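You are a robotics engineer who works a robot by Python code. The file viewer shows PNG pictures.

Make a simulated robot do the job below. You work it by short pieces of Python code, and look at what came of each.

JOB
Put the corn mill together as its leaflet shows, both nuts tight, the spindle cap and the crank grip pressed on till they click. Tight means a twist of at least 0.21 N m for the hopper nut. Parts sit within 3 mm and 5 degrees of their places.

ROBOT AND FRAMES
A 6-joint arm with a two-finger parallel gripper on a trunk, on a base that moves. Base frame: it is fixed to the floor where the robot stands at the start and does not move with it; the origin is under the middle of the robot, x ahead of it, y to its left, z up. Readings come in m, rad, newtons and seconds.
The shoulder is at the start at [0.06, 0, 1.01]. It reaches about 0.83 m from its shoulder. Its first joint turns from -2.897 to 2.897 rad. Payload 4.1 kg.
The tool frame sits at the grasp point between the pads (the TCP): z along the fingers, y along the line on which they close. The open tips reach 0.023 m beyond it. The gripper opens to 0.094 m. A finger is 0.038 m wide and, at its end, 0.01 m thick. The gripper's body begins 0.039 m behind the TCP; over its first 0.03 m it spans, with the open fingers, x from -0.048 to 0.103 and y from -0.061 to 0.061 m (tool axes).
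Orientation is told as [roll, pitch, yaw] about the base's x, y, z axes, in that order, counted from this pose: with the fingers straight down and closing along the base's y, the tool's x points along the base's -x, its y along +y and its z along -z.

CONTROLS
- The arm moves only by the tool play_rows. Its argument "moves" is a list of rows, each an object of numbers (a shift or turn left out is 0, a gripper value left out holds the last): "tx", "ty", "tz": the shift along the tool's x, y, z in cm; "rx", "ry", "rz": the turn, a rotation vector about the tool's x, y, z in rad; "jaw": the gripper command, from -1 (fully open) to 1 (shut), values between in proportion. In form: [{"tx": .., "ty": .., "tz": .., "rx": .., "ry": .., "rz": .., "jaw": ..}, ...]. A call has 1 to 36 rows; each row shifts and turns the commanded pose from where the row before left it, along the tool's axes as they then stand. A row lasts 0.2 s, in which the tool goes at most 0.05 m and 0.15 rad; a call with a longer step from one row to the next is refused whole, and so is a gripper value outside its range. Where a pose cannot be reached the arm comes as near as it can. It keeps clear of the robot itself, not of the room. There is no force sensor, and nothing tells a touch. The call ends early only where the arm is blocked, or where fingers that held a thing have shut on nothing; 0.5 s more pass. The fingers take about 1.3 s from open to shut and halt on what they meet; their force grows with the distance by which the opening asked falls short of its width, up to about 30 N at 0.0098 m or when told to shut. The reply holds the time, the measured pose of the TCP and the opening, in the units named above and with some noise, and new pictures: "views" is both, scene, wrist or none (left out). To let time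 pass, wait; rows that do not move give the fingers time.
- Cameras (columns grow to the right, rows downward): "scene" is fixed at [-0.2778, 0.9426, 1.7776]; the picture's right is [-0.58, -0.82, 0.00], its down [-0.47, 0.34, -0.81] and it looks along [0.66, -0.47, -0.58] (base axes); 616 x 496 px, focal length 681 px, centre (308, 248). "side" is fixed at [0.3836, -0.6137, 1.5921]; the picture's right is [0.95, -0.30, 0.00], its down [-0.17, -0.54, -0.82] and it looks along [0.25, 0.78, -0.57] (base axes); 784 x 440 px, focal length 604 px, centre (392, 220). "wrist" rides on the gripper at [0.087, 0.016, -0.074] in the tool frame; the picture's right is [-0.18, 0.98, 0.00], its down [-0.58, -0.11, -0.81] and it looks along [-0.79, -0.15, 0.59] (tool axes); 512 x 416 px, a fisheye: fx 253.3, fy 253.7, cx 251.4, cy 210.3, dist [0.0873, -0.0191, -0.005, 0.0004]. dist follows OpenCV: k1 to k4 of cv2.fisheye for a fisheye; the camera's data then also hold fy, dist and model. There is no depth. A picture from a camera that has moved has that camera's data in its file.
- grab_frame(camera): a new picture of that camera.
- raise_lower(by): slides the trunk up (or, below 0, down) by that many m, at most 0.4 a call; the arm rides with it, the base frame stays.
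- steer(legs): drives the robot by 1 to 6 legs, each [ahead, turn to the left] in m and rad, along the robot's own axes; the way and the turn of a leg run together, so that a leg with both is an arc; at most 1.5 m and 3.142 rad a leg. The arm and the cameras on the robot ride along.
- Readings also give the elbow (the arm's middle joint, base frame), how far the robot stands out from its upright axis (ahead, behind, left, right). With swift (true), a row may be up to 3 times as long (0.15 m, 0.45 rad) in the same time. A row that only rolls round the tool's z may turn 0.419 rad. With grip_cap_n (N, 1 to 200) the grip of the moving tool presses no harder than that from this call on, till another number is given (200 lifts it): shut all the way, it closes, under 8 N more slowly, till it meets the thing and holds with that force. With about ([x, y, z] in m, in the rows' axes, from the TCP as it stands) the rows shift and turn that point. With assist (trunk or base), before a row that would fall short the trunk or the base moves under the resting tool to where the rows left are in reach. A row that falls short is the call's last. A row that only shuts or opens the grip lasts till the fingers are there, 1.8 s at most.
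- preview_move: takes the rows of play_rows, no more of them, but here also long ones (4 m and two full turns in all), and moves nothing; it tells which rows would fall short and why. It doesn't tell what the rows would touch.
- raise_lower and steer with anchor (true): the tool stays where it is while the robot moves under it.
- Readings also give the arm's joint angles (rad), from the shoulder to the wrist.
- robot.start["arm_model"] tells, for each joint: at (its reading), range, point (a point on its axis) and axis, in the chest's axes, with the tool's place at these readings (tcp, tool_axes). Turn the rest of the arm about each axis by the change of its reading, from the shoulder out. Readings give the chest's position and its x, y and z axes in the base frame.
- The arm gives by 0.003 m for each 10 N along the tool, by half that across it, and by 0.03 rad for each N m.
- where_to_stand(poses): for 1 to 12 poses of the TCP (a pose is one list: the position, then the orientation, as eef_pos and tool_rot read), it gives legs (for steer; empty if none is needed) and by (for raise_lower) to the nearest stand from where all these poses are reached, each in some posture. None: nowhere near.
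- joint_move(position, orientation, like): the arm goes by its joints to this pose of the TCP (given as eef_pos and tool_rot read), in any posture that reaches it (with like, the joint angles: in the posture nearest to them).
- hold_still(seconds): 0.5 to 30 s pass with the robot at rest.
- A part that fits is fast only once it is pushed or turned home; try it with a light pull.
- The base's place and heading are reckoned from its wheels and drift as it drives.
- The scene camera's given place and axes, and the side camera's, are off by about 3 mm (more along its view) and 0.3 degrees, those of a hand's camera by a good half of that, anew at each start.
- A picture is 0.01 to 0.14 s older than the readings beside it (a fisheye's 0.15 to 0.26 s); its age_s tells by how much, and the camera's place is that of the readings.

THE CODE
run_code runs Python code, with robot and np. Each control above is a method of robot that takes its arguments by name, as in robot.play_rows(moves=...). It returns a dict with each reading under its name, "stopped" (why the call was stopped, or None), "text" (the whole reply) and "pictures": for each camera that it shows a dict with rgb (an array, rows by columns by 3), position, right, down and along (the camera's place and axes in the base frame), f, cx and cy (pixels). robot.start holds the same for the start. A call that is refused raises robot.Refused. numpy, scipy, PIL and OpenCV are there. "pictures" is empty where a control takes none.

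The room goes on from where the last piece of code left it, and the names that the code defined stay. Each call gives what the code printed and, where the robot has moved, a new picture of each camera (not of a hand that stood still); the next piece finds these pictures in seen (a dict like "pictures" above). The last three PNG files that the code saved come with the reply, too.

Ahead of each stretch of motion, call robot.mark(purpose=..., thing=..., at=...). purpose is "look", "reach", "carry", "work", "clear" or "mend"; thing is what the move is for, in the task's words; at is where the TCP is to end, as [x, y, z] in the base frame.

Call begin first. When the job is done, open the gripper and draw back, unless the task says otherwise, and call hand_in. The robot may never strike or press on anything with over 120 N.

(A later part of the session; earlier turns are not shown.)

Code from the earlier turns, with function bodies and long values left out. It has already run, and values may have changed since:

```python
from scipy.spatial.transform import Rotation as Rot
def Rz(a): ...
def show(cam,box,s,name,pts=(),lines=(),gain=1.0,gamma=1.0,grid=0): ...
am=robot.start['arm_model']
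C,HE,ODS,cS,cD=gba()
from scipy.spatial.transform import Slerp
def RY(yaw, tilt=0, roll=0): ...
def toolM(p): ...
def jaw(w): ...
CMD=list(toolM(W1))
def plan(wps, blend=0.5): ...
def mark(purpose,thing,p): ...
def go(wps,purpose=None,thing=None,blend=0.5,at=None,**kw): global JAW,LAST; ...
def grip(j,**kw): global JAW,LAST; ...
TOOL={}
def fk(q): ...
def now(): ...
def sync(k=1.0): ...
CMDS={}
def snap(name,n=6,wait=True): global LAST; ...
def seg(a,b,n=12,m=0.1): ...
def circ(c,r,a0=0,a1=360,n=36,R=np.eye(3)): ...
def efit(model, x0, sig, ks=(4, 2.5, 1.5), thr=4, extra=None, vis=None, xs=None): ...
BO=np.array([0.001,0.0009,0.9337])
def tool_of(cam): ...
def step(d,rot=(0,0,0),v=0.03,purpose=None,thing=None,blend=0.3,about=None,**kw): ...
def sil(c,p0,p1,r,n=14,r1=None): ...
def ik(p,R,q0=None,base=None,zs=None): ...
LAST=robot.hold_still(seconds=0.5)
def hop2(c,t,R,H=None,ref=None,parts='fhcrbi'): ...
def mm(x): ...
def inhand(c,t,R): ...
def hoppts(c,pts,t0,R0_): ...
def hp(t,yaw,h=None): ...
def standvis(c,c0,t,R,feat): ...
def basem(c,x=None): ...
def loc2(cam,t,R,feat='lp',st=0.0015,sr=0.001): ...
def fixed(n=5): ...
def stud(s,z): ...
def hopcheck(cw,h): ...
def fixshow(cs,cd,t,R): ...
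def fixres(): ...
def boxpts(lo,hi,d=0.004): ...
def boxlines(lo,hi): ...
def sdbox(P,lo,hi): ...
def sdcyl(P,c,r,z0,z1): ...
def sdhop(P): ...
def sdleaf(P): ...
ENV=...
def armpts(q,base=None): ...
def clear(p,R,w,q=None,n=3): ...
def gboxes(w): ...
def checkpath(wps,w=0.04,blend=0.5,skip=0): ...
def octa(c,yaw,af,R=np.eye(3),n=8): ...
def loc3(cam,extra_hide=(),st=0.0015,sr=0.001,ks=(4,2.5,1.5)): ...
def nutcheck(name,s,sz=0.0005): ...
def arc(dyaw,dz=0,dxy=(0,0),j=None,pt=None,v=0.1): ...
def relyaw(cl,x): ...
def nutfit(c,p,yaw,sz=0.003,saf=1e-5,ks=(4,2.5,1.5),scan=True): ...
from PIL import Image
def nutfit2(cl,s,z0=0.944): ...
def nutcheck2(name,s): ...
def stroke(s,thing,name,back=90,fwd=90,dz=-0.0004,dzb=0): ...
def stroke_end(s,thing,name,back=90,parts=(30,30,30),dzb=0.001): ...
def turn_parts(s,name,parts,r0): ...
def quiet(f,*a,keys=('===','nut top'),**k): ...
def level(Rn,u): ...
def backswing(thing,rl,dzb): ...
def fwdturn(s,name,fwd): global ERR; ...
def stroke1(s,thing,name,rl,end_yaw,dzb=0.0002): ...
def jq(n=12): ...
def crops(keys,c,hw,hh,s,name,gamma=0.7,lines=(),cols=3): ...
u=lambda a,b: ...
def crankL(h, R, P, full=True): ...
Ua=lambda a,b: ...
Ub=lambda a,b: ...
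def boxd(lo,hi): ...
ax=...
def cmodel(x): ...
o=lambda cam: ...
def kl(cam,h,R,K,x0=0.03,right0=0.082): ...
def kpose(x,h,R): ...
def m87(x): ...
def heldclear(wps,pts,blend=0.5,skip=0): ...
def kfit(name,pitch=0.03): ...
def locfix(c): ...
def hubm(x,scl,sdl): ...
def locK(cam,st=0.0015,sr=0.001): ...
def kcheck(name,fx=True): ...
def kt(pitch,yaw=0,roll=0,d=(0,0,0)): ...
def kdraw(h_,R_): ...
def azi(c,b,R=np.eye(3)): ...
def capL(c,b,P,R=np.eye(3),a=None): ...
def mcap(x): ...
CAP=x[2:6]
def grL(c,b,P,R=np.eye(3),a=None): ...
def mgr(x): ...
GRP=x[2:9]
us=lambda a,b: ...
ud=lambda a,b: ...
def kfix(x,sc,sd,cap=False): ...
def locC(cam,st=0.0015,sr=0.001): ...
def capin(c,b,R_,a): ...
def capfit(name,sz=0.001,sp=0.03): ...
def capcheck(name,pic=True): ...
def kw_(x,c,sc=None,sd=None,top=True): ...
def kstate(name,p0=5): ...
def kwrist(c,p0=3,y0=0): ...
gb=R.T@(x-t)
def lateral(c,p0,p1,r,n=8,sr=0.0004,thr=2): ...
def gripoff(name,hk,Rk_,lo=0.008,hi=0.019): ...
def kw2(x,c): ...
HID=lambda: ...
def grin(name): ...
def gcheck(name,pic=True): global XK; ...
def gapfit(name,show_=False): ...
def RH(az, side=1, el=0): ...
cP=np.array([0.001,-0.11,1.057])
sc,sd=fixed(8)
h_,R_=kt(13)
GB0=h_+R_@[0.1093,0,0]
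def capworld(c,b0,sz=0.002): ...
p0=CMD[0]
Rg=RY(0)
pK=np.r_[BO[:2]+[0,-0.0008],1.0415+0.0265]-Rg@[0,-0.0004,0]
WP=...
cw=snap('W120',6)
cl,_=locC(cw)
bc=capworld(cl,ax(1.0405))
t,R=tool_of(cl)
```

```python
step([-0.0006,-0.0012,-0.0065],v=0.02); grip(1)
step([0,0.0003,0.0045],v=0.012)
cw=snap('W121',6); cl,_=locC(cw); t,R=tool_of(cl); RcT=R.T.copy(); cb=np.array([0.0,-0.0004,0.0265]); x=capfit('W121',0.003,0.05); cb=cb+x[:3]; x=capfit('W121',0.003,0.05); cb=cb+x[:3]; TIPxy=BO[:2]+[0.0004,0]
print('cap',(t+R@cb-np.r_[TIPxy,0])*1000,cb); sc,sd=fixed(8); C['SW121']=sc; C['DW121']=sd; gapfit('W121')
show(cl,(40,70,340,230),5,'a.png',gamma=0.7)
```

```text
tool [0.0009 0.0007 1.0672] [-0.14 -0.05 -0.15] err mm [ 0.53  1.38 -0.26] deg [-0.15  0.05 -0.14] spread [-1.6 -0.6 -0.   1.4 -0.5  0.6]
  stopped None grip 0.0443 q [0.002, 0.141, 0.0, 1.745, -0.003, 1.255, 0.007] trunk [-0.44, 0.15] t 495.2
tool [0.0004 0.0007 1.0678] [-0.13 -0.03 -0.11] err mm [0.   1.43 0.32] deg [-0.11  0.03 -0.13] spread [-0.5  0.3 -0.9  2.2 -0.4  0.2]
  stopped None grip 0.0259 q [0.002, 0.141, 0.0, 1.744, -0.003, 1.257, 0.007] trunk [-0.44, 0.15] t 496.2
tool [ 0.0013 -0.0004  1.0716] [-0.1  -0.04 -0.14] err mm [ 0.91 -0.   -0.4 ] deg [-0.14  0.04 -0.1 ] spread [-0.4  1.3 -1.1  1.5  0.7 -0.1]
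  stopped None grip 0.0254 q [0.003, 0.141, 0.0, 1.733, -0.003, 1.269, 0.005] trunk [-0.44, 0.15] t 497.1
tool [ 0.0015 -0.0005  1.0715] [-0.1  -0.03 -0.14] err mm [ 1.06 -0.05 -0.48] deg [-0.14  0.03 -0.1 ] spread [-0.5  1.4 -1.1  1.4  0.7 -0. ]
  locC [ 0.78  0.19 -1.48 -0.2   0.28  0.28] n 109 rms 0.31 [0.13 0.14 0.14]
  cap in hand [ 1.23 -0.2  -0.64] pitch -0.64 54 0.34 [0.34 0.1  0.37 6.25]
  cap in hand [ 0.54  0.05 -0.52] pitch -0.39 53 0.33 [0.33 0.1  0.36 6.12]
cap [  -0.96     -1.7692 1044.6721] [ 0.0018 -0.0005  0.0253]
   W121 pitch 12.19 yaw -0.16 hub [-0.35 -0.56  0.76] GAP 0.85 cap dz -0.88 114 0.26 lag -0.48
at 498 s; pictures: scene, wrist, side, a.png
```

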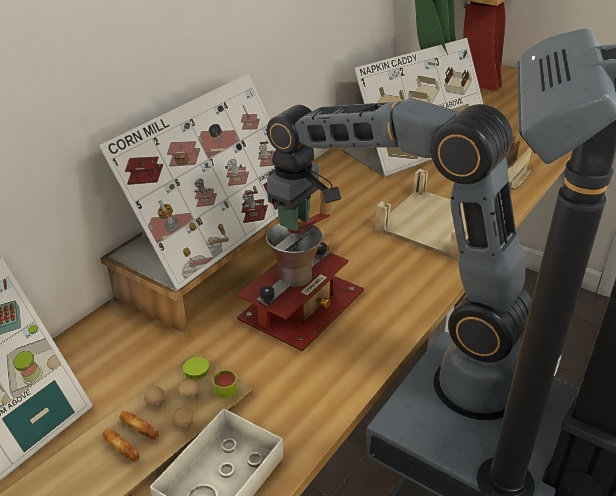

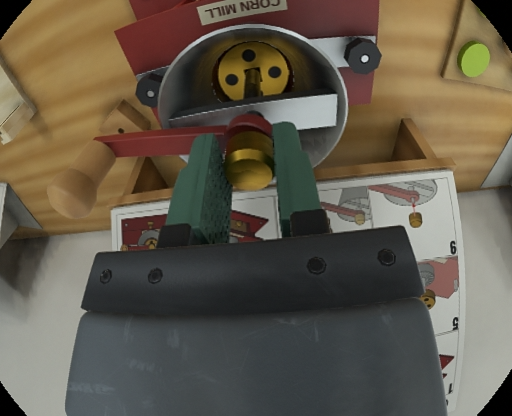

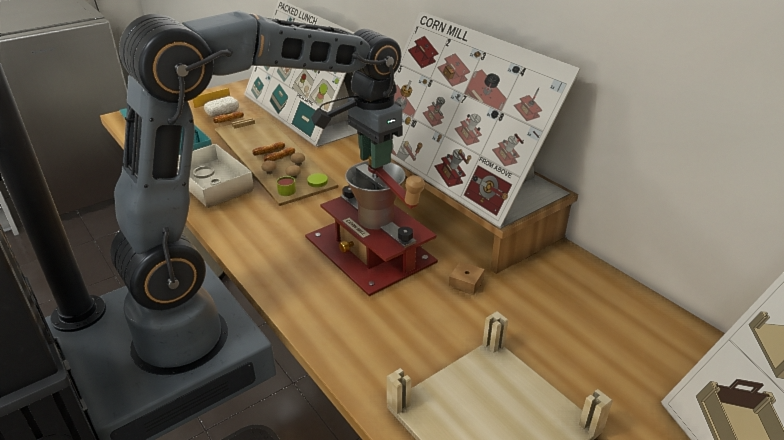

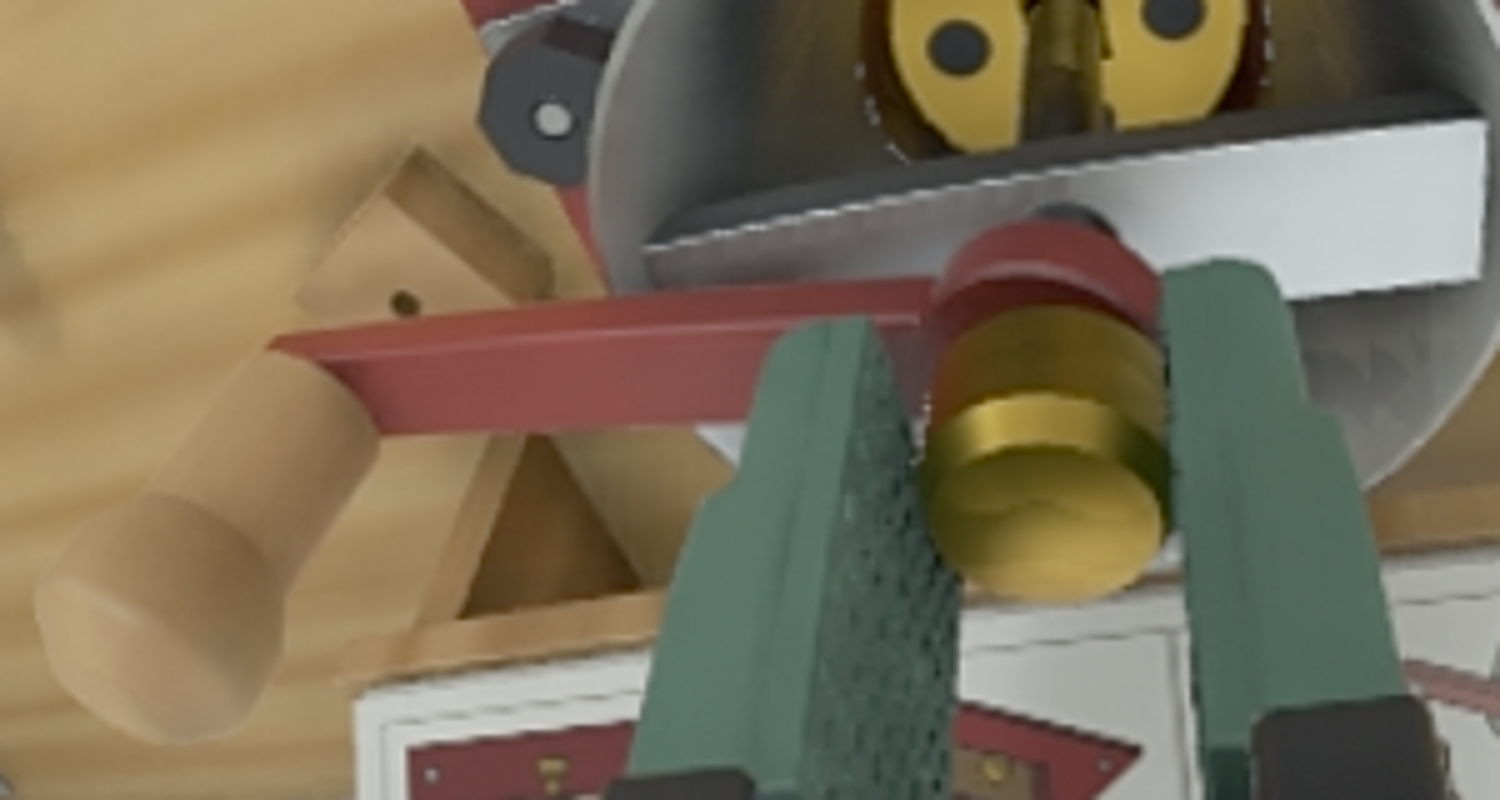

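```python
p0=CMD[0]
go([(p0+[0,0.0011,-0.003],None,0.01),(np.r_[p0[0],p0[1]+0.0011,1.0555],None,0.008)],'mend','spindle cap',blend=0.3)
cl,b=capcheck('W122'); h_,R_=kt(1); GB0=h_+R_@[0.1093,0,0]; gapfit('W122');
```

```text
tool [-0.0005  0.0006  1.0642] [-0.17  0.42 -0.14] err mm [-0.88 -0.08  8.73] deg [-0.14 -0.42 -0.17] spread [ 1.1  1.2 -0.1  2.1  2.  -0.6]
  stopped None grip 0.0253 q [0.002, 0.141, 0.0, 1.754, -0.003, 1.239, 0.007] trunk [-0.44, 0.15] t 500.1
tool [-0.0005  0.0007  1.0642] [-0.17  0.47 -0.14] err mm [-0.93 -0.05  8.7 ] deg [-0.14 -0.47 -0.17] spread [ 1.3  1.2 -0.2  2.2  2.  -0.7]
  locC [ 1.82  0.05 -0.74  0.15  0.39  0.5 ] n 110 rms 0.31 [0.12 0.13 0.13]
  cap in hand [-0.23  0.23  0.87] pitch 1.93 51 0.27 [0.28 0.09 0.32 5.62]
  cap-tip [-1.46 -0.52] bottom z 1037.19 (rigid [-1.69 -0.75] 1038.06 ) z lag 7.92
   W122 pitch 1.07 yaw -1.03 hub [-0.49 -0.55  0.19] GAP 0.96 cap dz -1.4 111 0.26 lag 8.7
at 501 s; pictures: scene, wrist, side, b.png, a.png
```

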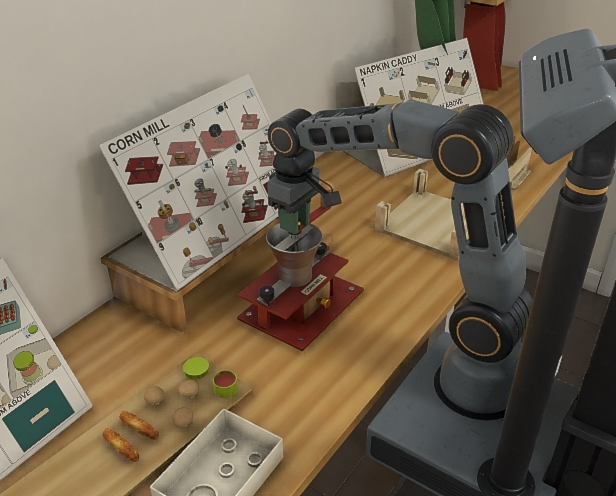

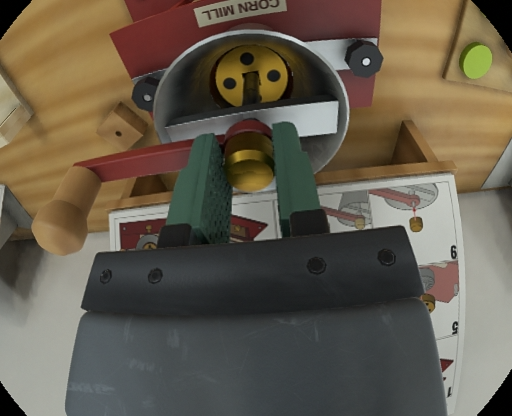

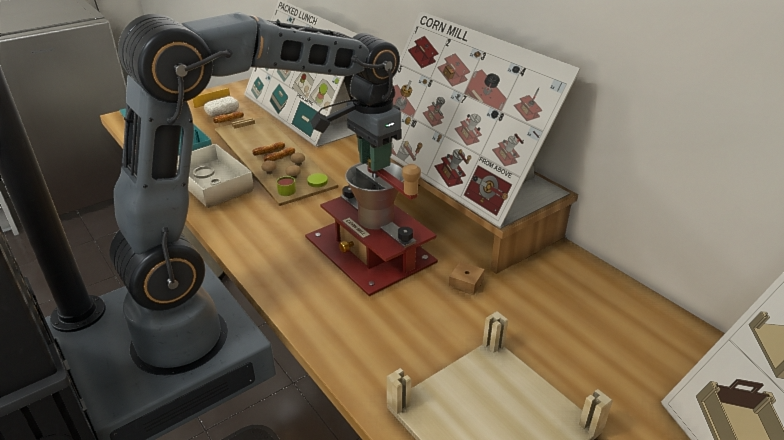

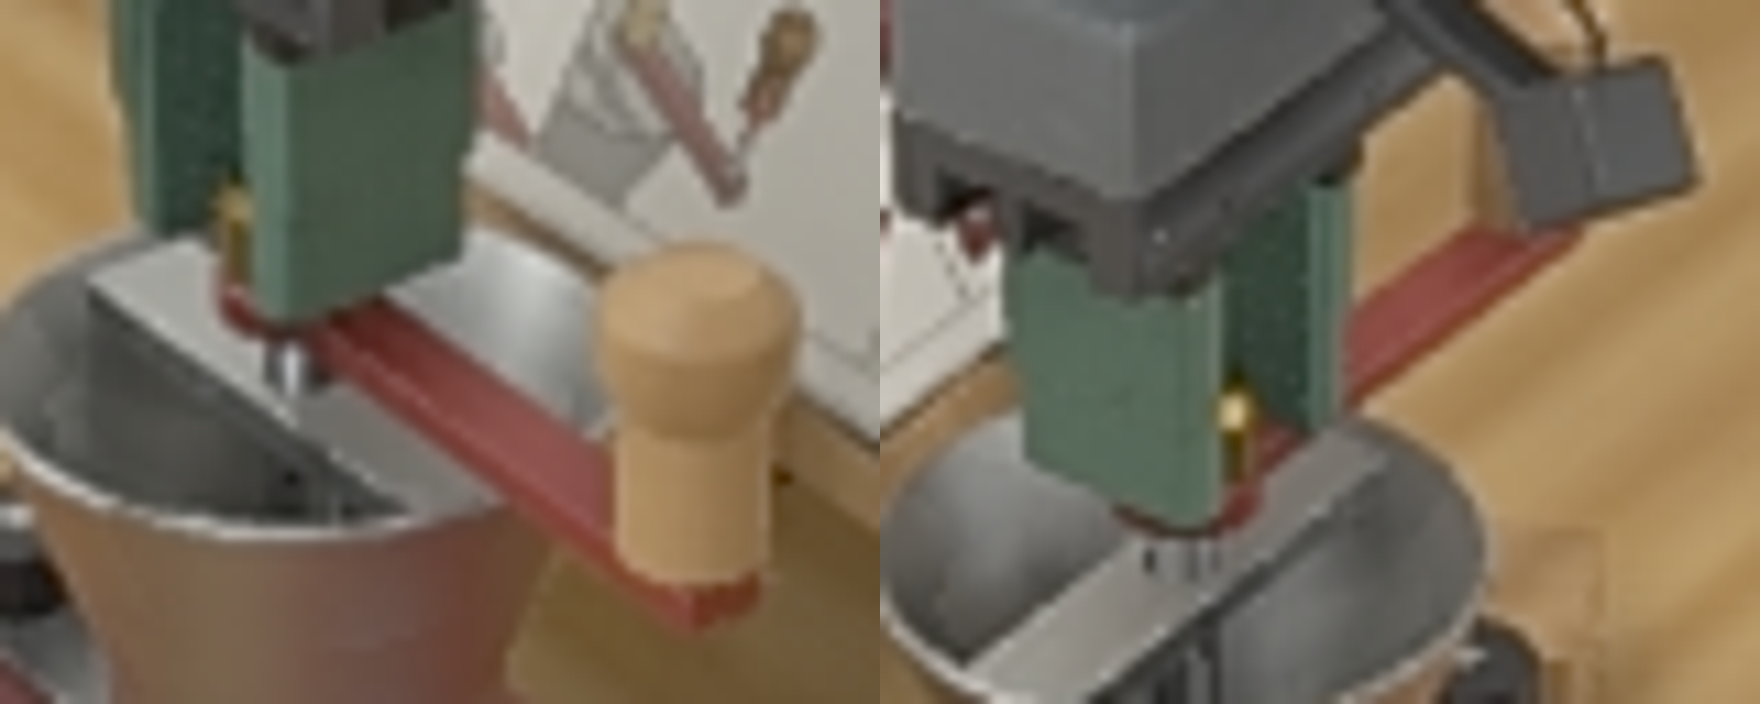

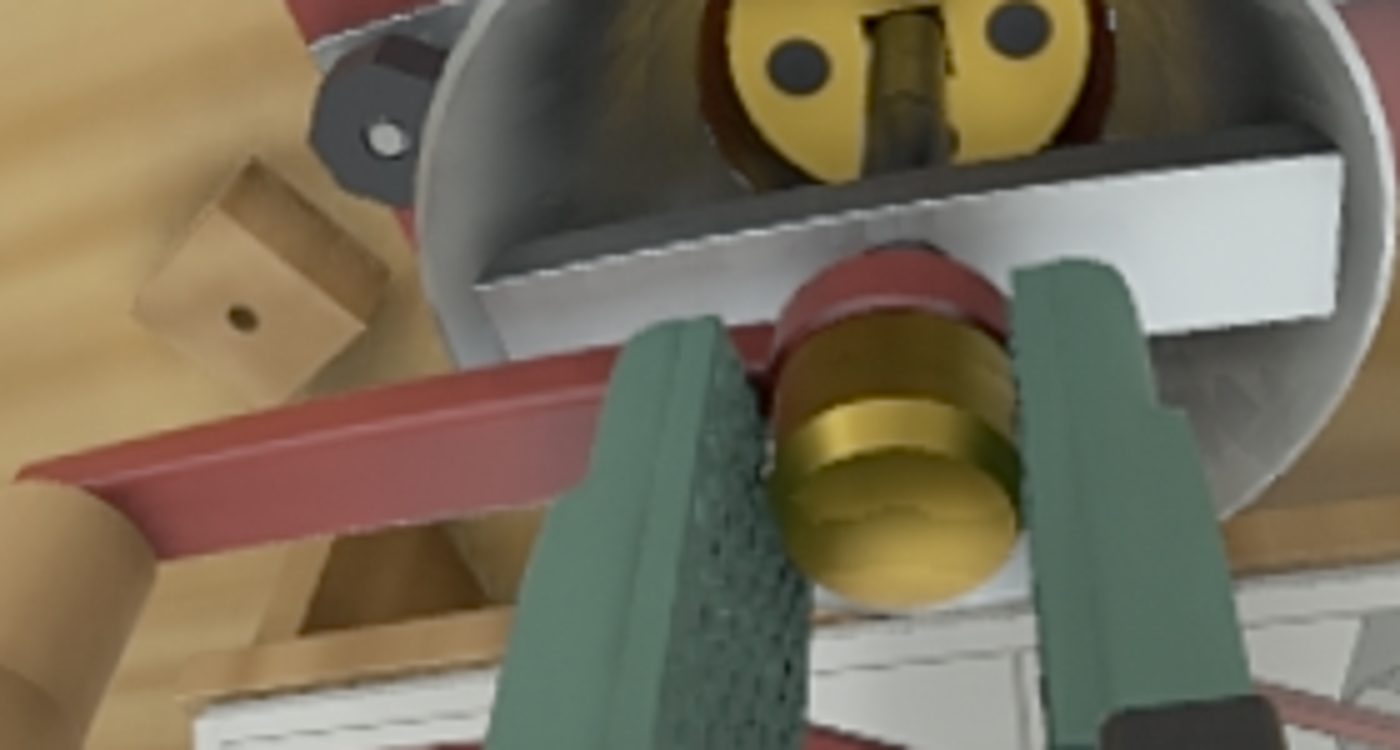

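```python
step([0,0,1.0638-CMD[0][2]],(0,0,0.8),v=0.015); mark('clear','spindle cap',CMD[0]+[0,0,0.04]); grip(jaw(0.05))
cw=snap('W123',6); sc,sd=fixed(10); C['SW123']=sc; C['DW123']=sd; xg=gapfit('W123')
cl,_=locC(cw); bc=capworld(cl,ax(1.0365)); show(cl,(20,70,350,270),4,'a.png',gamma=0.7)
print(gboxes(0.08))
```

```text
tool [-0.0009  0.0002  1.0645] [0.83 0.26 0.03] err mm [-1.33 -0.51  0.72] deg [ 0.03 -0.26  0.03] spread [0.7 1.8 0.1 1.1 1.  0.4]
  stopped None grip 0.0252 q [0.003, 0.14, 0.0, 1.754, 0.0, 1.244, -0.014] trunk [-0.44, 0.15] t 501.7
tool [-0.0002  0.0005  1.0629] [ 0.85 -0.13 -0.21] err mm [-0.6  -0.18 -0.9 ] deg [-0.21  0.12  0.05] spread [ 0.7 -0.2  1.1  0.7 -0.   0.2]
  stopped None grip 0.0498 q [0.002, 0.145, 0.0, 1.754, -0.003, 1.246, -0.01] trunk [-0.44, 0.15] t 502.7
tool [-0.0002  0.0004  1.063 ] [ 0.86 -0.13 -0.25] err mm [-0.64 -0.29 -0.83] deg [-0.25  0.12  0.06] spread [ 0.7 -0.3  1.1  0.7 -0.5  0.1]
   W123 pitch 1.52 yaw -0.27 hub [-0.32 -1.03  0.33] GAP 0.39 cap dz -1.93 109 0.28 lag -0.83
  locC [ 1.61  0.08 -1.38  0.57  0.45  0.29] n 107 rms 0.32 [0.12 0.13 0.13]
  cap [-0.22 -1.35] 1036.94 72 0.31 [0.21 0.07 0.23]
([([-0.026, -0.052, -0.05], [0.026, 0.052, -0.039]), ([-0.03, -0.054, -0.088], [0.03, 0.054, -0.05]), ([-0.049, -0.02, -0.09], [-0.03, 0.02, -0.051]), ([0.075, 0.0, -0.102], [0.115, 0.036, -0.062]), ([0.03, 0, -0.115], [0.09, 0.025, -0.088])], [([-0.0195, 0.04, 0.008], [0.0195, 0.0505, 0.023]), ([-0.0195, 0.04, -0.039], [0.0195, 0.0545, 0.008]), ([-0.0195, -0.0505, 0.008], [0.0195, -0.04, 0.023]), ([-0.0195, -0.0545, -0.039], [0.0195, -0.04, 0.008])])
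at 503 s; pictures: scene, wrist, side, a.png
```

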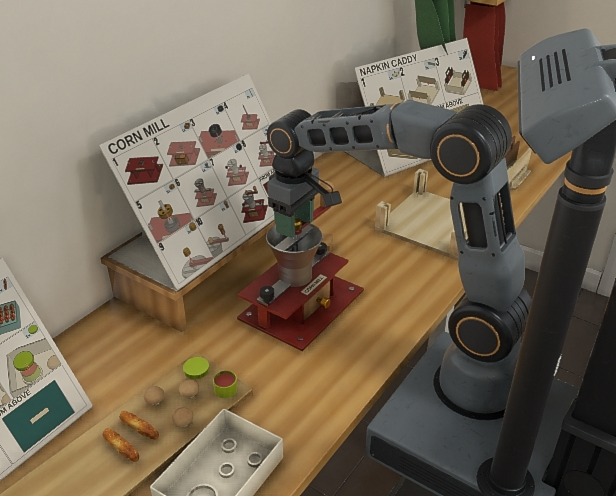

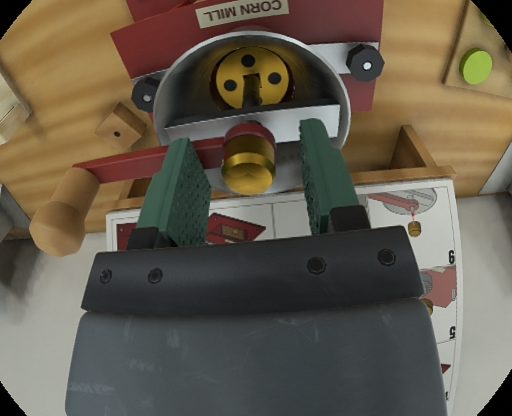

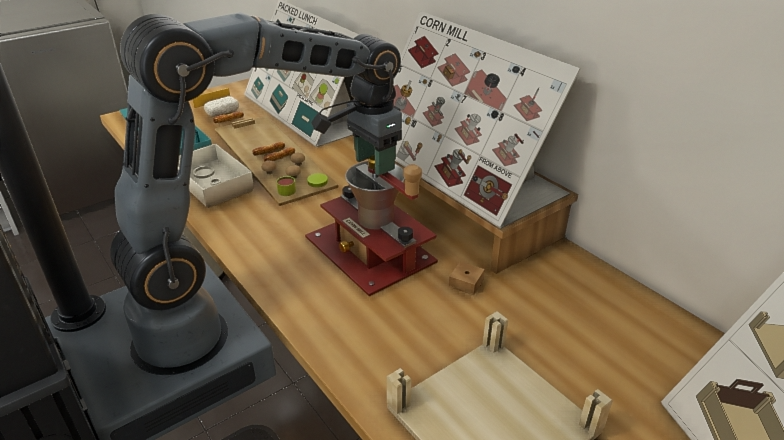

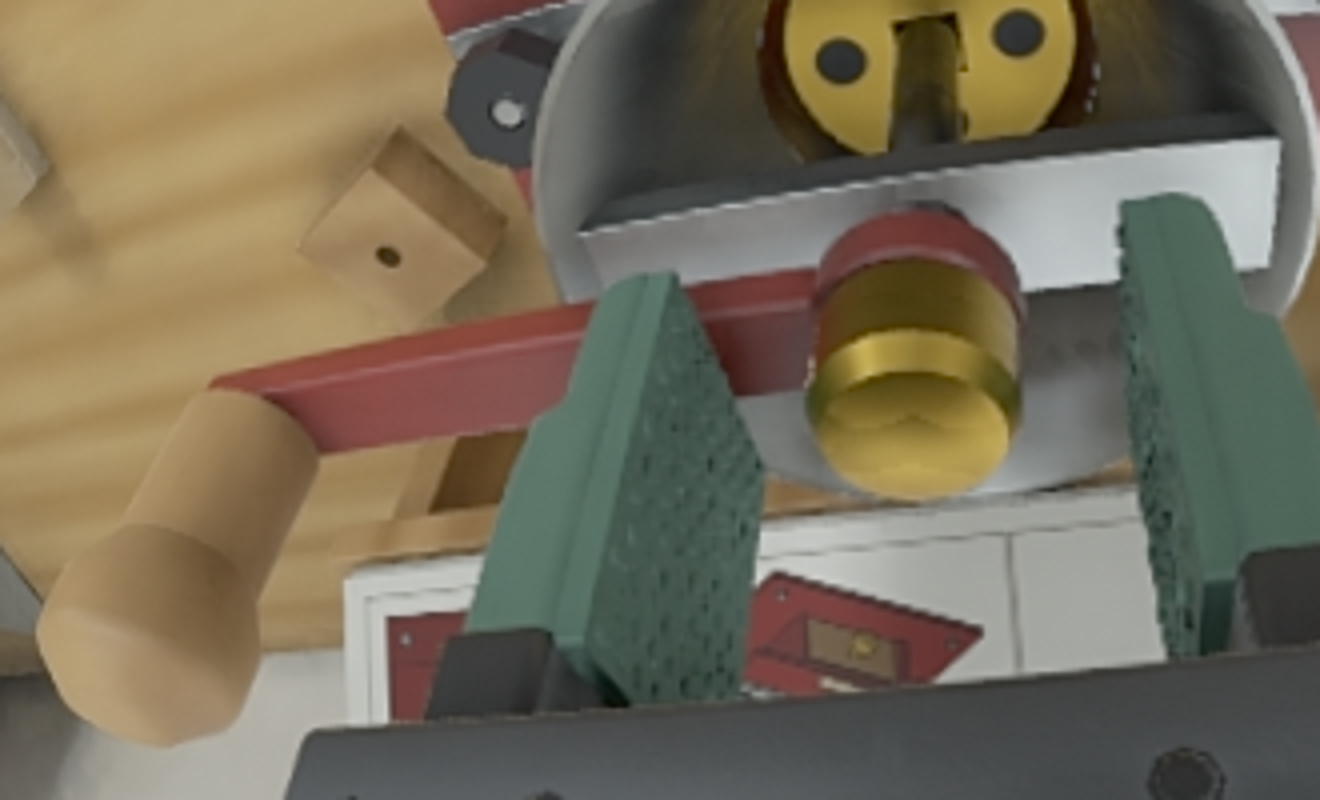

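```python
import inspect
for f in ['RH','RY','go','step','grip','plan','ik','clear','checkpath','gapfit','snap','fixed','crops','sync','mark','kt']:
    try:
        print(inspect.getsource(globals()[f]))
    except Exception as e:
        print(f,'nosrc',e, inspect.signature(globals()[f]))
print(CMD)
print(ENV.keys())
```

```text
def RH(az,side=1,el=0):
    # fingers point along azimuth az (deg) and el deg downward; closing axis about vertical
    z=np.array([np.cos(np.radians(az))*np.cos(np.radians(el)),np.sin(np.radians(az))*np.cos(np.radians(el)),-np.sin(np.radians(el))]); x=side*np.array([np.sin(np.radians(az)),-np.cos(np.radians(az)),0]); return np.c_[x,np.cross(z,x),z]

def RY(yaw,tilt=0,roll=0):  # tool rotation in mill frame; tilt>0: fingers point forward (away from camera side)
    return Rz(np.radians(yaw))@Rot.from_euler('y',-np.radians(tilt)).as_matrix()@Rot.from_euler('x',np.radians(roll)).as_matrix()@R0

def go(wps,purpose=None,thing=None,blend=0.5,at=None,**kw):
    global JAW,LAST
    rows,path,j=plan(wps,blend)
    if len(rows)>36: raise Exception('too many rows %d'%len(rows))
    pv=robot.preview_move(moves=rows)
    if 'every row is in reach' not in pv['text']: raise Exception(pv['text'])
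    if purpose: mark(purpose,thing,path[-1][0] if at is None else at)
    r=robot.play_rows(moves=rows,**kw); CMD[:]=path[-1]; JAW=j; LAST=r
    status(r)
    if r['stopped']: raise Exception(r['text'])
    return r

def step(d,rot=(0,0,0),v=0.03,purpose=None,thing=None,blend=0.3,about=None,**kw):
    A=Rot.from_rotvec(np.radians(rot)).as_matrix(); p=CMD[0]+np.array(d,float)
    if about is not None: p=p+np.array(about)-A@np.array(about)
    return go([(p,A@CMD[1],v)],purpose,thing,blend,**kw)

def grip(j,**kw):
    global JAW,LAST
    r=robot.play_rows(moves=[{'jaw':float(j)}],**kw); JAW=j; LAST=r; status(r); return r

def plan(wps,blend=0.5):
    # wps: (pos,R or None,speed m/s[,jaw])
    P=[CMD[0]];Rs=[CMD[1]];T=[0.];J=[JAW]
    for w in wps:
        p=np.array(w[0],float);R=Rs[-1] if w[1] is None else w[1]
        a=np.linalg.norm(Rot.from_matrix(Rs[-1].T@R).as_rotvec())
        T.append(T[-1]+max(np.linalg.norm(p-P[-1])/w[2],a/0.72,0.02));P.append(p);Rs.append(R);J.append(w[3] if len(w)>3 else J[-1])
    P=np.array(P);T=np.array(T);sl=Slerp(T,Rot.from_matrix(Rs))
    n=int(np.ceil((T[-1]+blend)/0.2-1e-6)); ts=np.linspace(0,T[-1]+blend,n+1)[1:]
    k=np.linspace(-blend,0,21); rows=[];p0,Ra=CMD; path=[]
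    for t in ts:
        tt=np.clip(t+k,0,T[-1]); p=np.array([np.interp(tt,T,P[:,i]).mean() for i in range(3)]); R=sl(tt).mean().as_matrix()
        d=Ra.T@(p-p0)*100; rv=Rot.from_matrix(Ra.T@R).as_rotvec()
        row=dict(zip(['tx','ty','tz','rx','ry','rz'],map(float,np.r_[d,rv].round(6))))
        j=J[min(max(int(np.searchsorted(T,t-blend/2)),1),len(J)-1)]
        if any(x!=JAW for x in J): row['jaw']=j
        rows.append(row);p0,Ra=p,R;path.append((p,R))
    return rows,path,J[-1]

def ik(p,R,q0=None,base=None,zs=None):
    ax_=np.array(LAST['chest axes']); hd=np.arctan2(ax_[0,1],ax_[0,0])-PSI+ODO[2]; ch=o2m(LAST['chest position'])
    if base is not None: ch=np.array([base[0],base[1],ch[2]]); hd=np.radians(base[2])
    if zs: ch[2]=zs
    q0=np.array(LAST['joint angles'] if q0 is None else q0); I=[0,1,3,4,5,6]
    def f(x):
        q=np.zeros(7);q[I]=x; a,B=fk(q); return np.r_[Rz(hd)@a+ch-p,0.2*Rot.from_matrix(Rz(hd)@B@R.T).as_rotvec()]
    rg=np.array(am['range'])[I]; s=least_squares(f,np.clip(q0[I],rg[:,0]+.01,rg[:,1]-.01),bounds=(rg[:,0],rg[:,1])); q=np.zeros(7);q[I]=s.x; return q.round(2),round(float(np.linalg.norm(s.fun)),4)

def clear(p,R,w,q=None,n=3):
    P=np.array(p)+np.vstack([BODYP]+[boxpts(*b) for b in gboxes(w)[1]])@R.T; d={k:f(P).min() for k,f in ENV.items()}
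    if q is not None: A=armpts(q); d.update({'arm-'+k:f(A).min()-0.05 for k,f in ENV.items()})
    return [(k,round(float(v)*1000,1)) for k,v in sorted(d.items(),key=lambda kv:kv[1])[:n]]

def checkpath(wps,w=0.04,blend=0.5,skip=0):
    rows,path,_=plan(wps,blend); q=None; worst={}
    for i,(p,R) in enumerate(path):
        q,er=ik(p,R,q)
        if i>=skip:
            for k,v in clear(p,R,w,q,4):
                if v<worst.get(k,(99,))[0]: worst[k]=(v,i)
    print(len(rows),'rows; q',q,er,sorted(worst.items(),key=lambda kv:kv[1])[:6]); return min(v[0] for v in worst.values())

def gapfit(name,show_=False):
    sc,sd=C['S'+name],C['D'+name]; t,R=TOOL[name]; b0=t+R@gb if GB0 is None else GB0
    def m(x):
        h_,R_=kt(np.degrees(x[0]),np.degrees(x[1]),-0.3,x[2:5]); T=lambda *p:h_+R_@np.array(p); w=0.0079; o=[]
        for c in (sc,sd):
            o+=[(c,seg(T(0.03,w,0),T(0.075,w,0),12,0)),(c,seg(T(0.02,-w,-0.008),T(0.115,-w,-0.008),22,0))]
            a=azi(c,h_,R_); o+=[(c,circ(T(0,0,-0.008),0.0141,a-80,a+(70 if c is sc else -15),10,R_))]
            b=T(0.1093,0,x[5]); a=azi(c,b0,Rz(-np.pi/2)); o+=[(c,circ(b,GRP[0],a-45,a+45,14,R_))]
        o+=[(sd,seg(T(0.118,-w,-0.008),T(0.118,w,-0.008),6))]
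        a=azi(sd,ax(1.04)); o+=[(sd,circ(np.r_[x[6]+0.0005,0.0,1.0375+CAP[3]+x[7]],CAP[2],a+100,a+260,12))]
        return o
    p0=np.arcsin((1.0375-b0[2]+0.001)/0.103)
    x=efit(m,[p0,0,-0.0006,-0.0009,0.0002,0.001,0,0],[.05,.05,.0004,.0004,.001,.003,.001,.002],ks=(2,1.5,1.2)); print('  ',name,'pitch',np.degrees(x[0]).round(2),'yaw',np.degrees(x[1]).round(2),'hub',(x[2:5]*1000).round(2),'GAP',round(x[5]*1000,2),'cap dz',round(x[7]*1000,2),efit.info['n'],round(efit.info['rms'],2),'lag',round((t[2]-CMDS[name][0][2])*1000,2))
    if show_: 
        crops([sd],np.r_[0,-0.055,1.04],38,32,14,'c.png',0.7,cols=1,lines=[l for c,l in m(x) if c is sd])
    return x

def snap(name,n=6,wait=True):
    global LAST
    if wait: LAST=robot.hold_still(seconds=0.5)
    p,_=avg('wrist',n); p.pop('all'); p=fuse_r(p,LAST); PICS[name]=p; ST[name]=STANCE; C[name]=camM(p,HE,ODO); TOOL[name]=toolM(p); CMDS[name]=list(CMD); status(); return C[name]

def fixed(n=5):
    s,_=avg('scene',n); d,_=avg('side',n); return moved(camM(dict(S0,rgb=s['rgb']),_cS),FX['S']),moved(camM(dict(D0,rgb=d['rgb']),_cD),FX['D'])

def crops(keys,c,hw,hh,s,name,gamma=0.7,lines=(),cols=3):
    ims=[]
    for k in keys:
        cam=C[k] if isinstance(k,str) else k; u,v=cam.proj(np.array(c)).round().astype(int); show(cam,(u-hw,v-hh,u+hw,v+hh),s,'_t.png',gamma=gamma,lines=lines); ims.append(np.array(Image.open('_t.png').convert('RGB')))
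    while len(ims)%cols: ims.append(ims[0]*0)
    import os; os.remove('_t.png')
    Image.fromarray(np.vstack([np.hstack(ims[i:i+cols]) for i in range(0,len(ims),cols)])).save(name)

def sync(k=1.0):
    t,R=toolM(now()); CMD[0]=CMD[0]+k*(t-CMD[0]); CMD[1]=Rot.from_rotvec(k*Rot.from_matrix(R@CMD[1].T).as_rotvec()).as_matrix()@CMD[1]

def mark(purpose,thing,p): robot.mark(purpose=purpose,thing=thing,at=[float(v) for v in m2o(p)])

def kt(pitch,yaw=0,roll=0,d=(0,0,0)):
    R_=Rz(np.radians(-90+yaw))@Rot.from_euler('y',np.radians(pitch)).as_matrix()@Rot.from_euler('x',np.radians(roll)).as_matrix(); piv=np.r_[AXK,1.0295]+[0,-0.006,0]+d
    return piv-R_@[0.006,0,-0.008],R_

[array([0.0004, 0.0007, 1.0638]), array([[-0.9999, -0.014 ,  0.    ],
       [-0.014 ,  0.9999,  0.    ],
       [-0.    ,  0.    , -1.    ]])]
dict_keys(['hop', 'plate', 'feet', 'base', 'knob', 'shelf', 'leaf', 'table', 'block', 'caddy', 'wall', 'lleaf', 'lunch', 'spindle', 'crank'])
at 503 s; pictures: none, as the robot has not moved
```

```python
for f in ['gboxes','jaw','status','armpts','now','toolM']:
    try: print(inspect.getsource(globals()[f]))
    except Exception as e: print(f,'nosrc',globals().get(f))
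print(LAST['text'])
print(am['range'])
sc,sd=fixed(4)
Image.fromarray(np.clip(sc.rgb if hasattr(sc,'rgb') else sc['rgb'],0,255).astype('uint8')).resize((1232,992),Image.BICUBIC).save('a.png')
Image.fromarray(np.clip(sd.rgb if hasattr(sd,'rgb') else sd['rgb'],0,255).astype('uint8')).resize((1568,880),Image.BICUBIC).save('b.png')
```

```text
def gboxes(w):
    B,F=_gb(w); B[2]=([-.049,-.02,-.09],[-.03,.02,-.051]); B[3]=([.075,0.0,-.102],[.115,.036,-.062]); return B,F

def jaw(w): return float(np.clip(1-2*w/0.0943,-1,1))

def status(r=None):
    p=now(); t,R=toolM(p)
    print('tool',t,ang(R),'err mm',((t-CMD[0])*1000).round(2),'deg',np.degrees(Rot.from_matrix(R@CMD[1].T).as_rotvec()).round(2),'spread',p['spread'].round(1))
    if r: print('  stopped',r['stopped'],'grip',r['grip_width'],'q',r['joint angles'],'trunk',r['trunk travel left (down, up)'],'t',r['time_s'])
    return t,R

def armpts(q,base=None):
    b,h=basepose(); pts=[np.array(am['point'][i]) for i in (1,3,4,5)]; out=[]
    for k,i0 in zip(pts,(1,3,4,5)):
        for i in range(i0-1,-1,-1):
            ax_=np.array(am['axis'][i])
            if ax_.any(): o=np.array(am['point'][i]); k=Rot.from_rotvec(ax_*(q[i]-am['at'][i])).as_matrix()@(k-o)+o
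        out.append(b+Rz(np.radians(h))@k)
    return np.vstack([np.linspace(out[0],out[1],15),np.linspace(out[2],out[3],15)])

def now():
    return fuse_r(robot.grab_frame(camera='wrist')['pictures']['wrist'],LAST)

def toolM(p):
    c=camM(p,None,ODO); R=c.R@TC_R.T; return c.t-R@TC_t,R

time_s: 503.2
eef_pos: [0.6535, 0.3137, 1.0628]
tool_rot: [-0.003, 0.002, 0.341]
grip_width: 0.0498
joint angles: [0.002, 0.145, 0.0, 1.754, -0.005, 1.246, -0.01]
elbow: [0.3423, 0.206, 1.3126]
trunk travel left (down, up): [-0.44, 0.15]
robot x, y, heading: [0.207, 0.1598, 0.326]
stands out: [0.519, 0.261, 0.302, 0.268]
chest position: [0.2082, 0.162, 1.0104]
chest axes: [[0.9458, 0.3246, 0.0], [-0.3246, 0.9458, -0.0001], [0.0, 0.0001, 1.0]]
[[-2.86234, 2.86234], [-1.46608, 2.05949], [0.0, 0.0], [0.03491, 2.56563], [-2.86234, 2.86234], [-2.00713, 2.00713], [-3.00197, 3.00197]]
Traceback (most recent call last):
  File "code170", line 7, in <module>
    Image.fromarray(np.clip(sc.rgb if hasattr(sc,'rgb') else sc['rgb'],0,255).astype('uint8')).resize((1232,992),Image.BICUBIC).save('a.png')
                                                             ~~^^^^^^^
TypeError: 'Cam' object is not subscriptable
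at 503 s; pictures: none, as the robot has not moved
```

```python
print(gboxes(0.08))
show(sc,(0,0,616,496),2,'a.png',gamma=0.8); show(sd,(0,0,784,440),2,'b.png',gamma=0.8)
```

```text
([([-0.026, -0.052, -0.05], [0.026, 0.052, -0.039]), ([-0.03, -0.054, -0.088], [0.03, 0.054, -0.05]), ([-0.049, -0.02, -0.09], [-0.03, 0.02, -0.051]), ([0.075, 0.0, -0.102], [0.115, 0.036, -0.062]), ([0.03, 0, -0.115], [0.09, 0.025, -0.088])], [([-0.0195, 0.04, 0.008], [0.0195, 0.0505, 0.023]), ([-0.0195, 0.04, -0.039], [0.0195, 0.0545, 0.008]), ([-0.0195, -0.0505, 0.008], [0.0195, -0.04, 0.023]), ([-0.0195, -0.0545, -0.039], [0.0195, -0.04, 0.008])])
at 503 s; pictures: a.png, b.png
```

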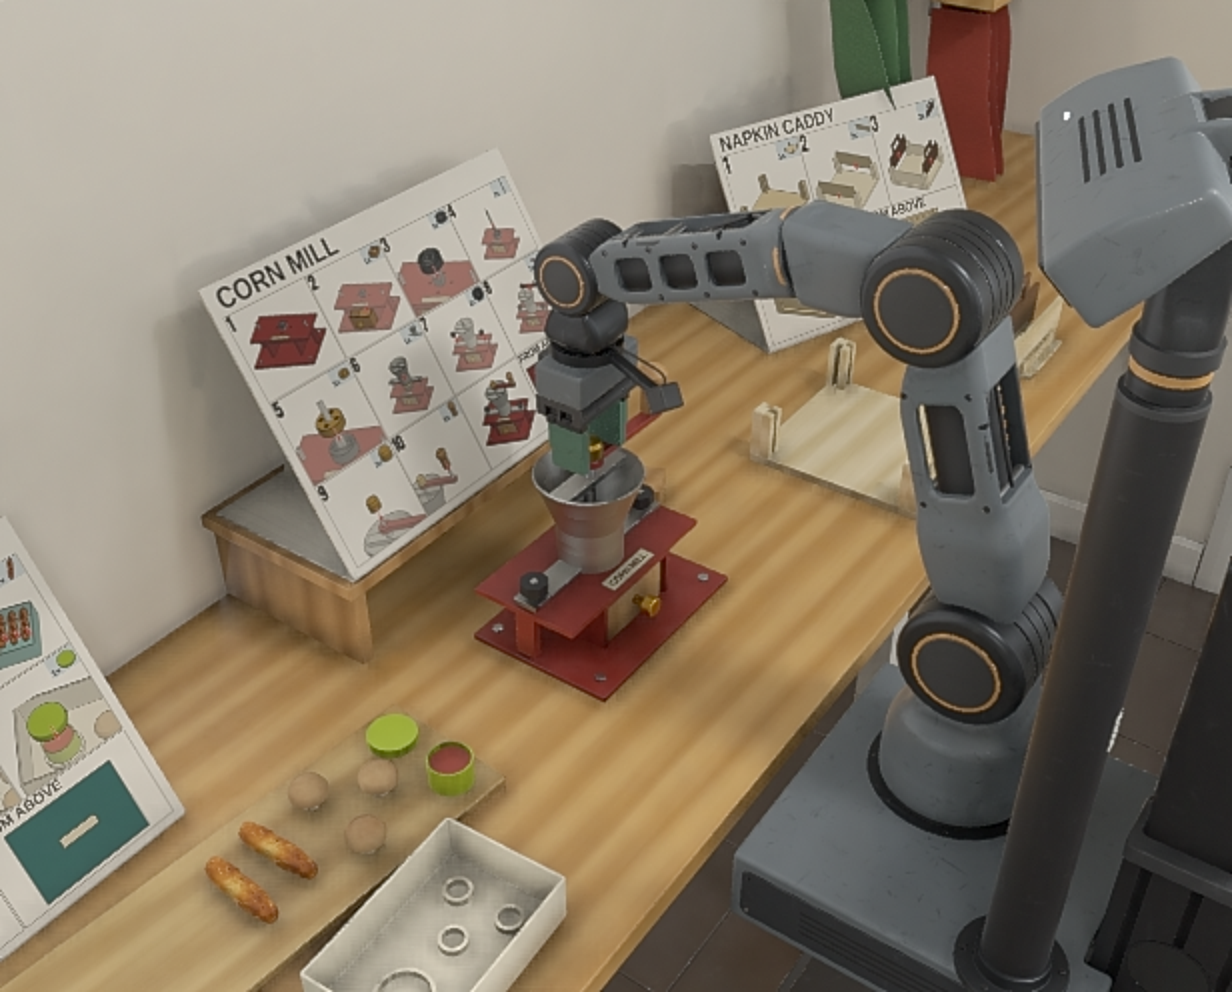

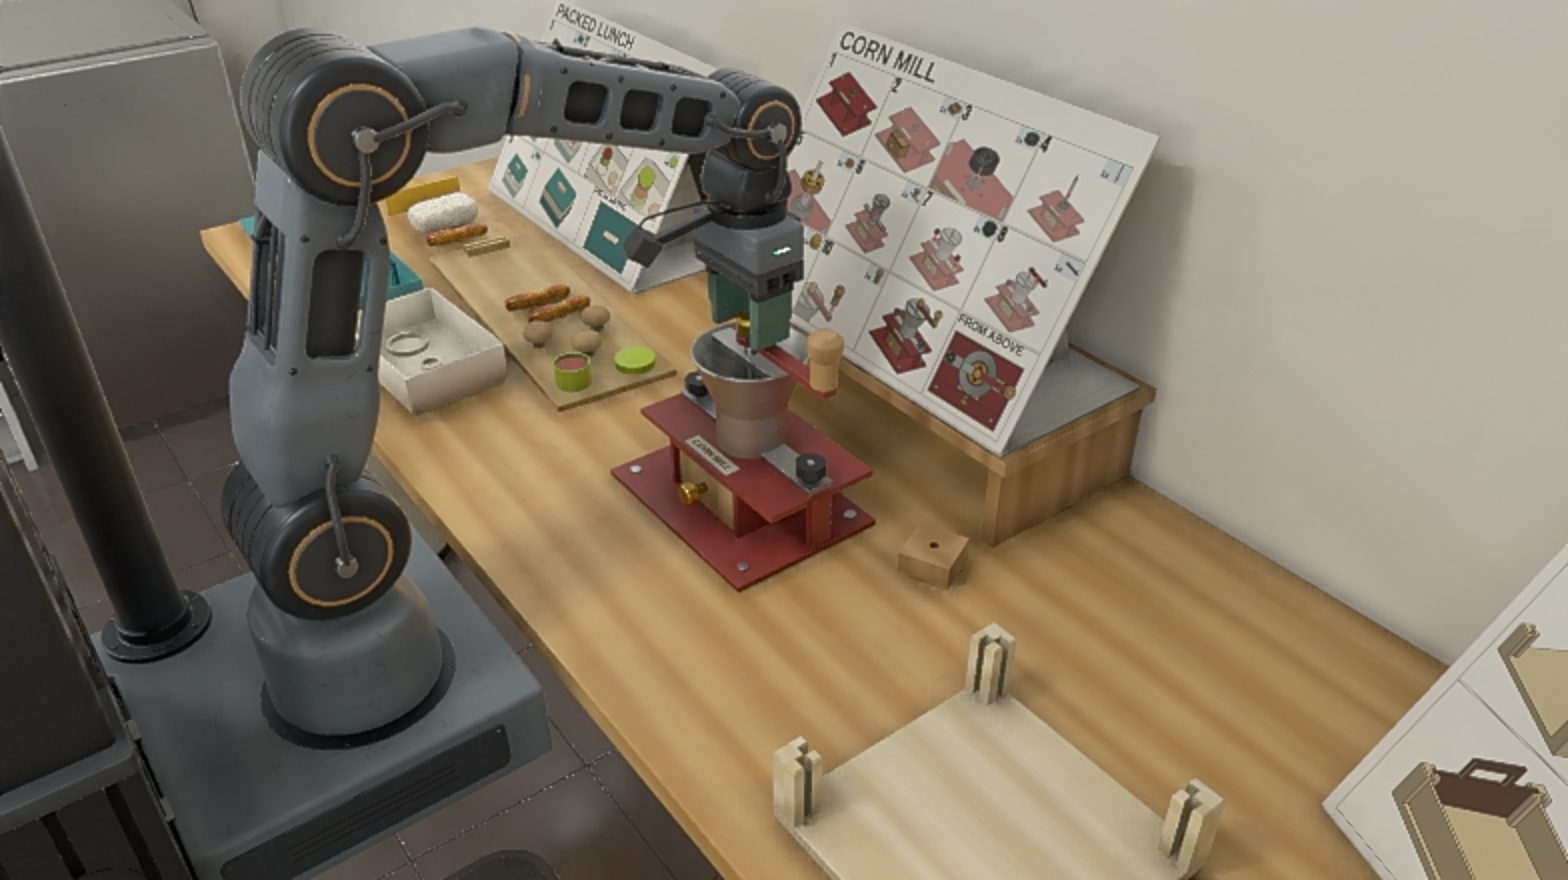

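```python
ENV['wgrip']=lambda P:sdcyl(P,(0.001,-0.1095),0.0165,1.034,1.087)
ENV['cap']=lambda P:sdcyl(P,(0.001,0.0005),0.0132,1.037,1.056)
C['SW124'],C['DW124']=fixed(6); TOOL['W124']=toolM(now()); CMDS['W124']=list(CMD); xg=gapfit('W124',True)
cP=np.array([0.0005,-0.1093,1.0575])
for az in (20,30,45):
    Rp=RH(az,-1,0); tP=cP-Rp@[0,0,0.006]; pre=tP-Rp@[0,0,0.05]
    Rm=Slerp([0,1],Rot.from_matrix([CMD[1],Rp]))
    wps=[(CMD[0]+[-0.004,0,0.025],None,0.06),(np.r_[-0.05,-0.01,1.125],Rm(0.12).as_matrix(),0.12,jaw(0.084)),(np.r_[-0.085,-0.115,1.095],Rm(0.8).as_matrix(),0.15),(pre,Rp,0.08)]
    print(az,pre); checkpath(wps,0.084,0.5,skip=2)
    q,e=ik(tP,Rp,[0.71,0.31,0,2.16,1.63,1.52,-0.9]); print(q,e,clear(tP,Rp,0.084,q,5))
    rows,path,_=plan(wps,0.5); print(robot.preview_move(moves=rows)['text'][:300])
```

```text
W124 pitch 1.56 yaw -0.25 hub [-0.31 -1.03  0.34] GAP 0.41 cap dz -1.71 110 0.28 lag -0.83
20 [-0.0521 -0.1285  1.0575]
20 rows; q [ 0.78  0.06  0.    2.5   1.95  1.33 -1.04] 0.0 [('crank', (18.4, 19)), ('wgrip', (21.0, 19)), ('cap', (29.2, 2)), ('spindle', (35.1, 2)), ('hop', (51.5, 19)), ('plate', (83.4, 19))]
[ 0.63  0.13  0.    2.42  2.09  1.25 -1.06] 0.0 [('crank', 9.5), ('wgrip', 12.5), ('hop', 29.4), ('cap', 76.0), ('feet', 77.5)]
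every row is in reach
30 [-0.048  -0.1373  1.0575]
20 rows; q [ 0.83  0.16  0.    2.37  1.76  1.44 -0.97] 0.0 [('crank', (17.9, 19)), ('wgrip', (21.0, 19)), ('cap', (29.2, 2)), ('spindle', (35.1, 2)), ('hop', (57.3, 18)), ('plate', (83.6, 19))]
[ 0.67  0.2   0.    2.32  1.88  1.35 -0.98] 0.0 [('crank', 9.5), ('wgrip', 12.5), ('hop', 27.9), ('cap', 74.5), ('spindle', 76.9)]
every row is in reach
45 [-0.0391 -0.1489  1.0575]
20 rows; q [ 0.84  0.31  0.    2.16  1.53  1.6  -0.89] 0.0 [('crank', (17.9, 19)), ('wgrip', (20.9, 19)), ('cap', (29.2, 2)), ('spindle', (35.2, 2)), ('hop', (64.2, 8)), ('feet', (85.2, 19))]
[ 0.71  0.31  0.    2.15  1.64  1.52 -0.89] 0.0 [('crank', 9.5), ('wgrip', 12.5), ('hop', 27.4), ('cap', 74.0), ('spindle', 76.5)]
every row is in reach
at 503 s; pictures: scene, wrist, side, c.png
```

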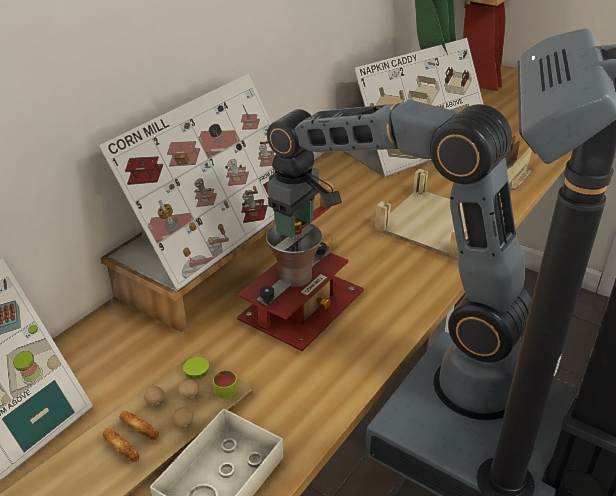

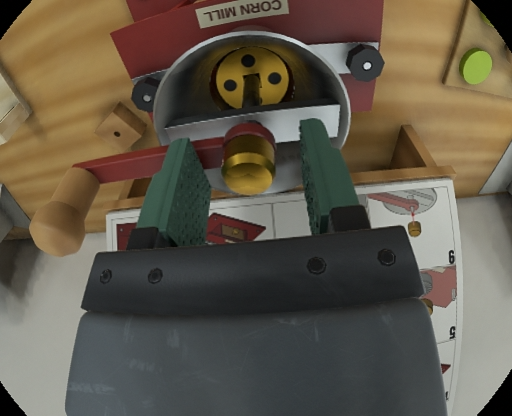

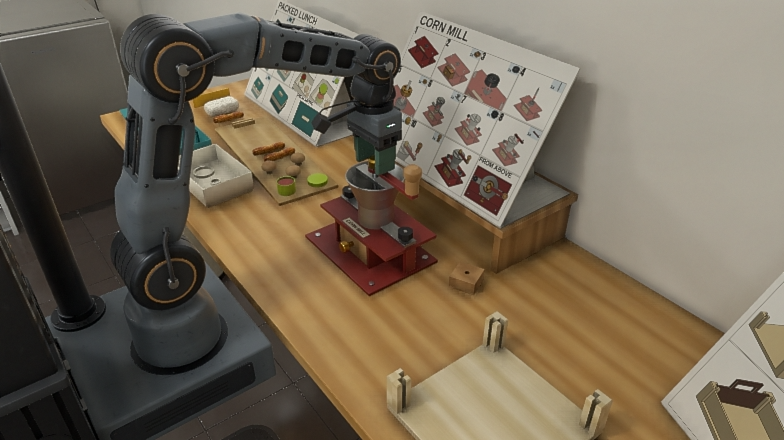

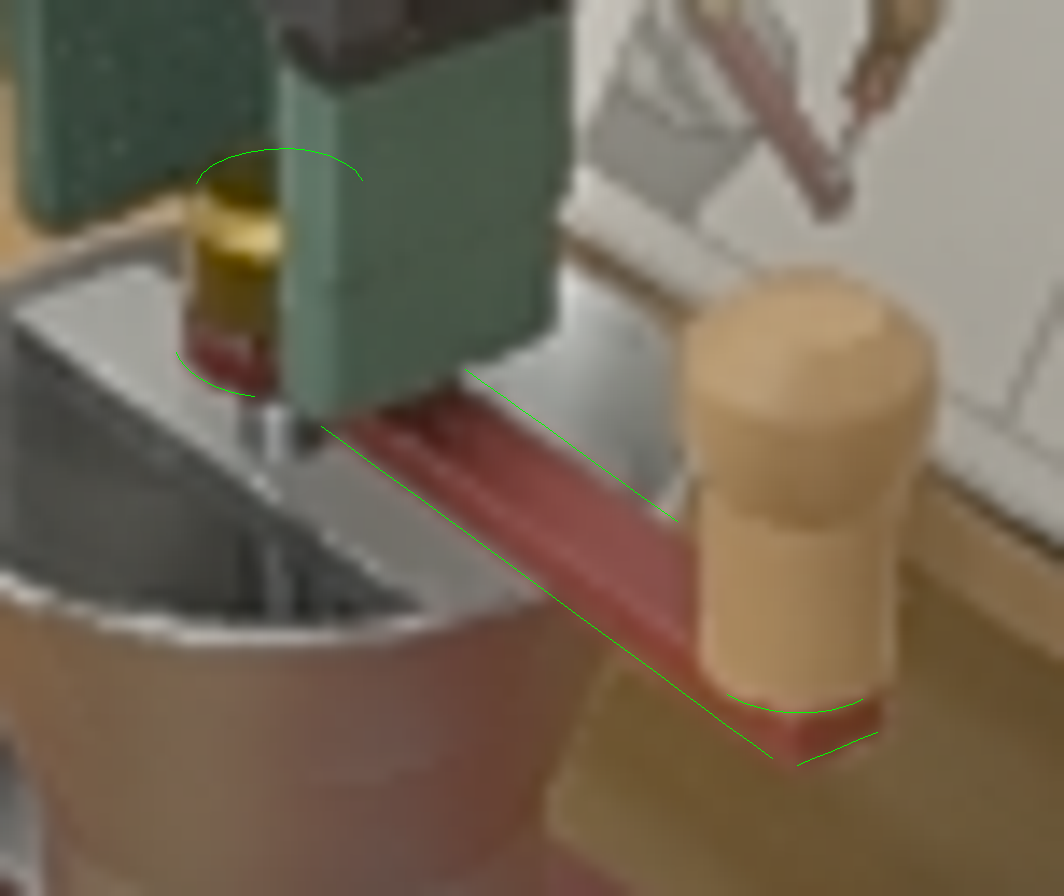

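```python
AZP=30
Rp=RH(AZP,-1,0); tP=cP-Rp@[0,0,0.006]; pre=tP-Rp@[0,0,0.042]
Rm=Slerp([0,1],Rot.from_matrix([CMD[1],Rp]))
wps=[(CMD[0]+[-0.004,0,0.025],None,0.06),(np.r_[-0.05,-0.01,1.12],Rm(0.12).as_matrix(),0.12,jaw(0.084)),(np.r_[-0.082,-0.118,1.085],Rm(0.8).as_matrix(),0.15),(pre,Rp,0.08)]
m_=checkpath(wps,0.084,0.5,skip=2)
assert m_>12
go(wps,'reach','crank grip',blend=0.5,at=tP)
snap('W125'); C['SW125'],C['DW125']=fixed(6)
show(C['W125'],(0,0,512,416),2.5,'a.png',gamma=0.7)
```

```text
19 rows; q [ 0.8   0.16  0.    2.37  1.78  1.43 -0.97] 0.0 [('crank', (12.0, 18)), ('wgrip', (15.3, 18)), ('cap', (29.2, 2)), ('spindle', (35.3, 2)), ('hop', (52.0, 18)), ('feet', (82.7, 18))]
Traceback (most recent call last):
  File "code174", line 6, in <module>
    assert m_>12
           ^^^^^
AssertionError
at 503 s; pictures: none, as the robot has not moved
```

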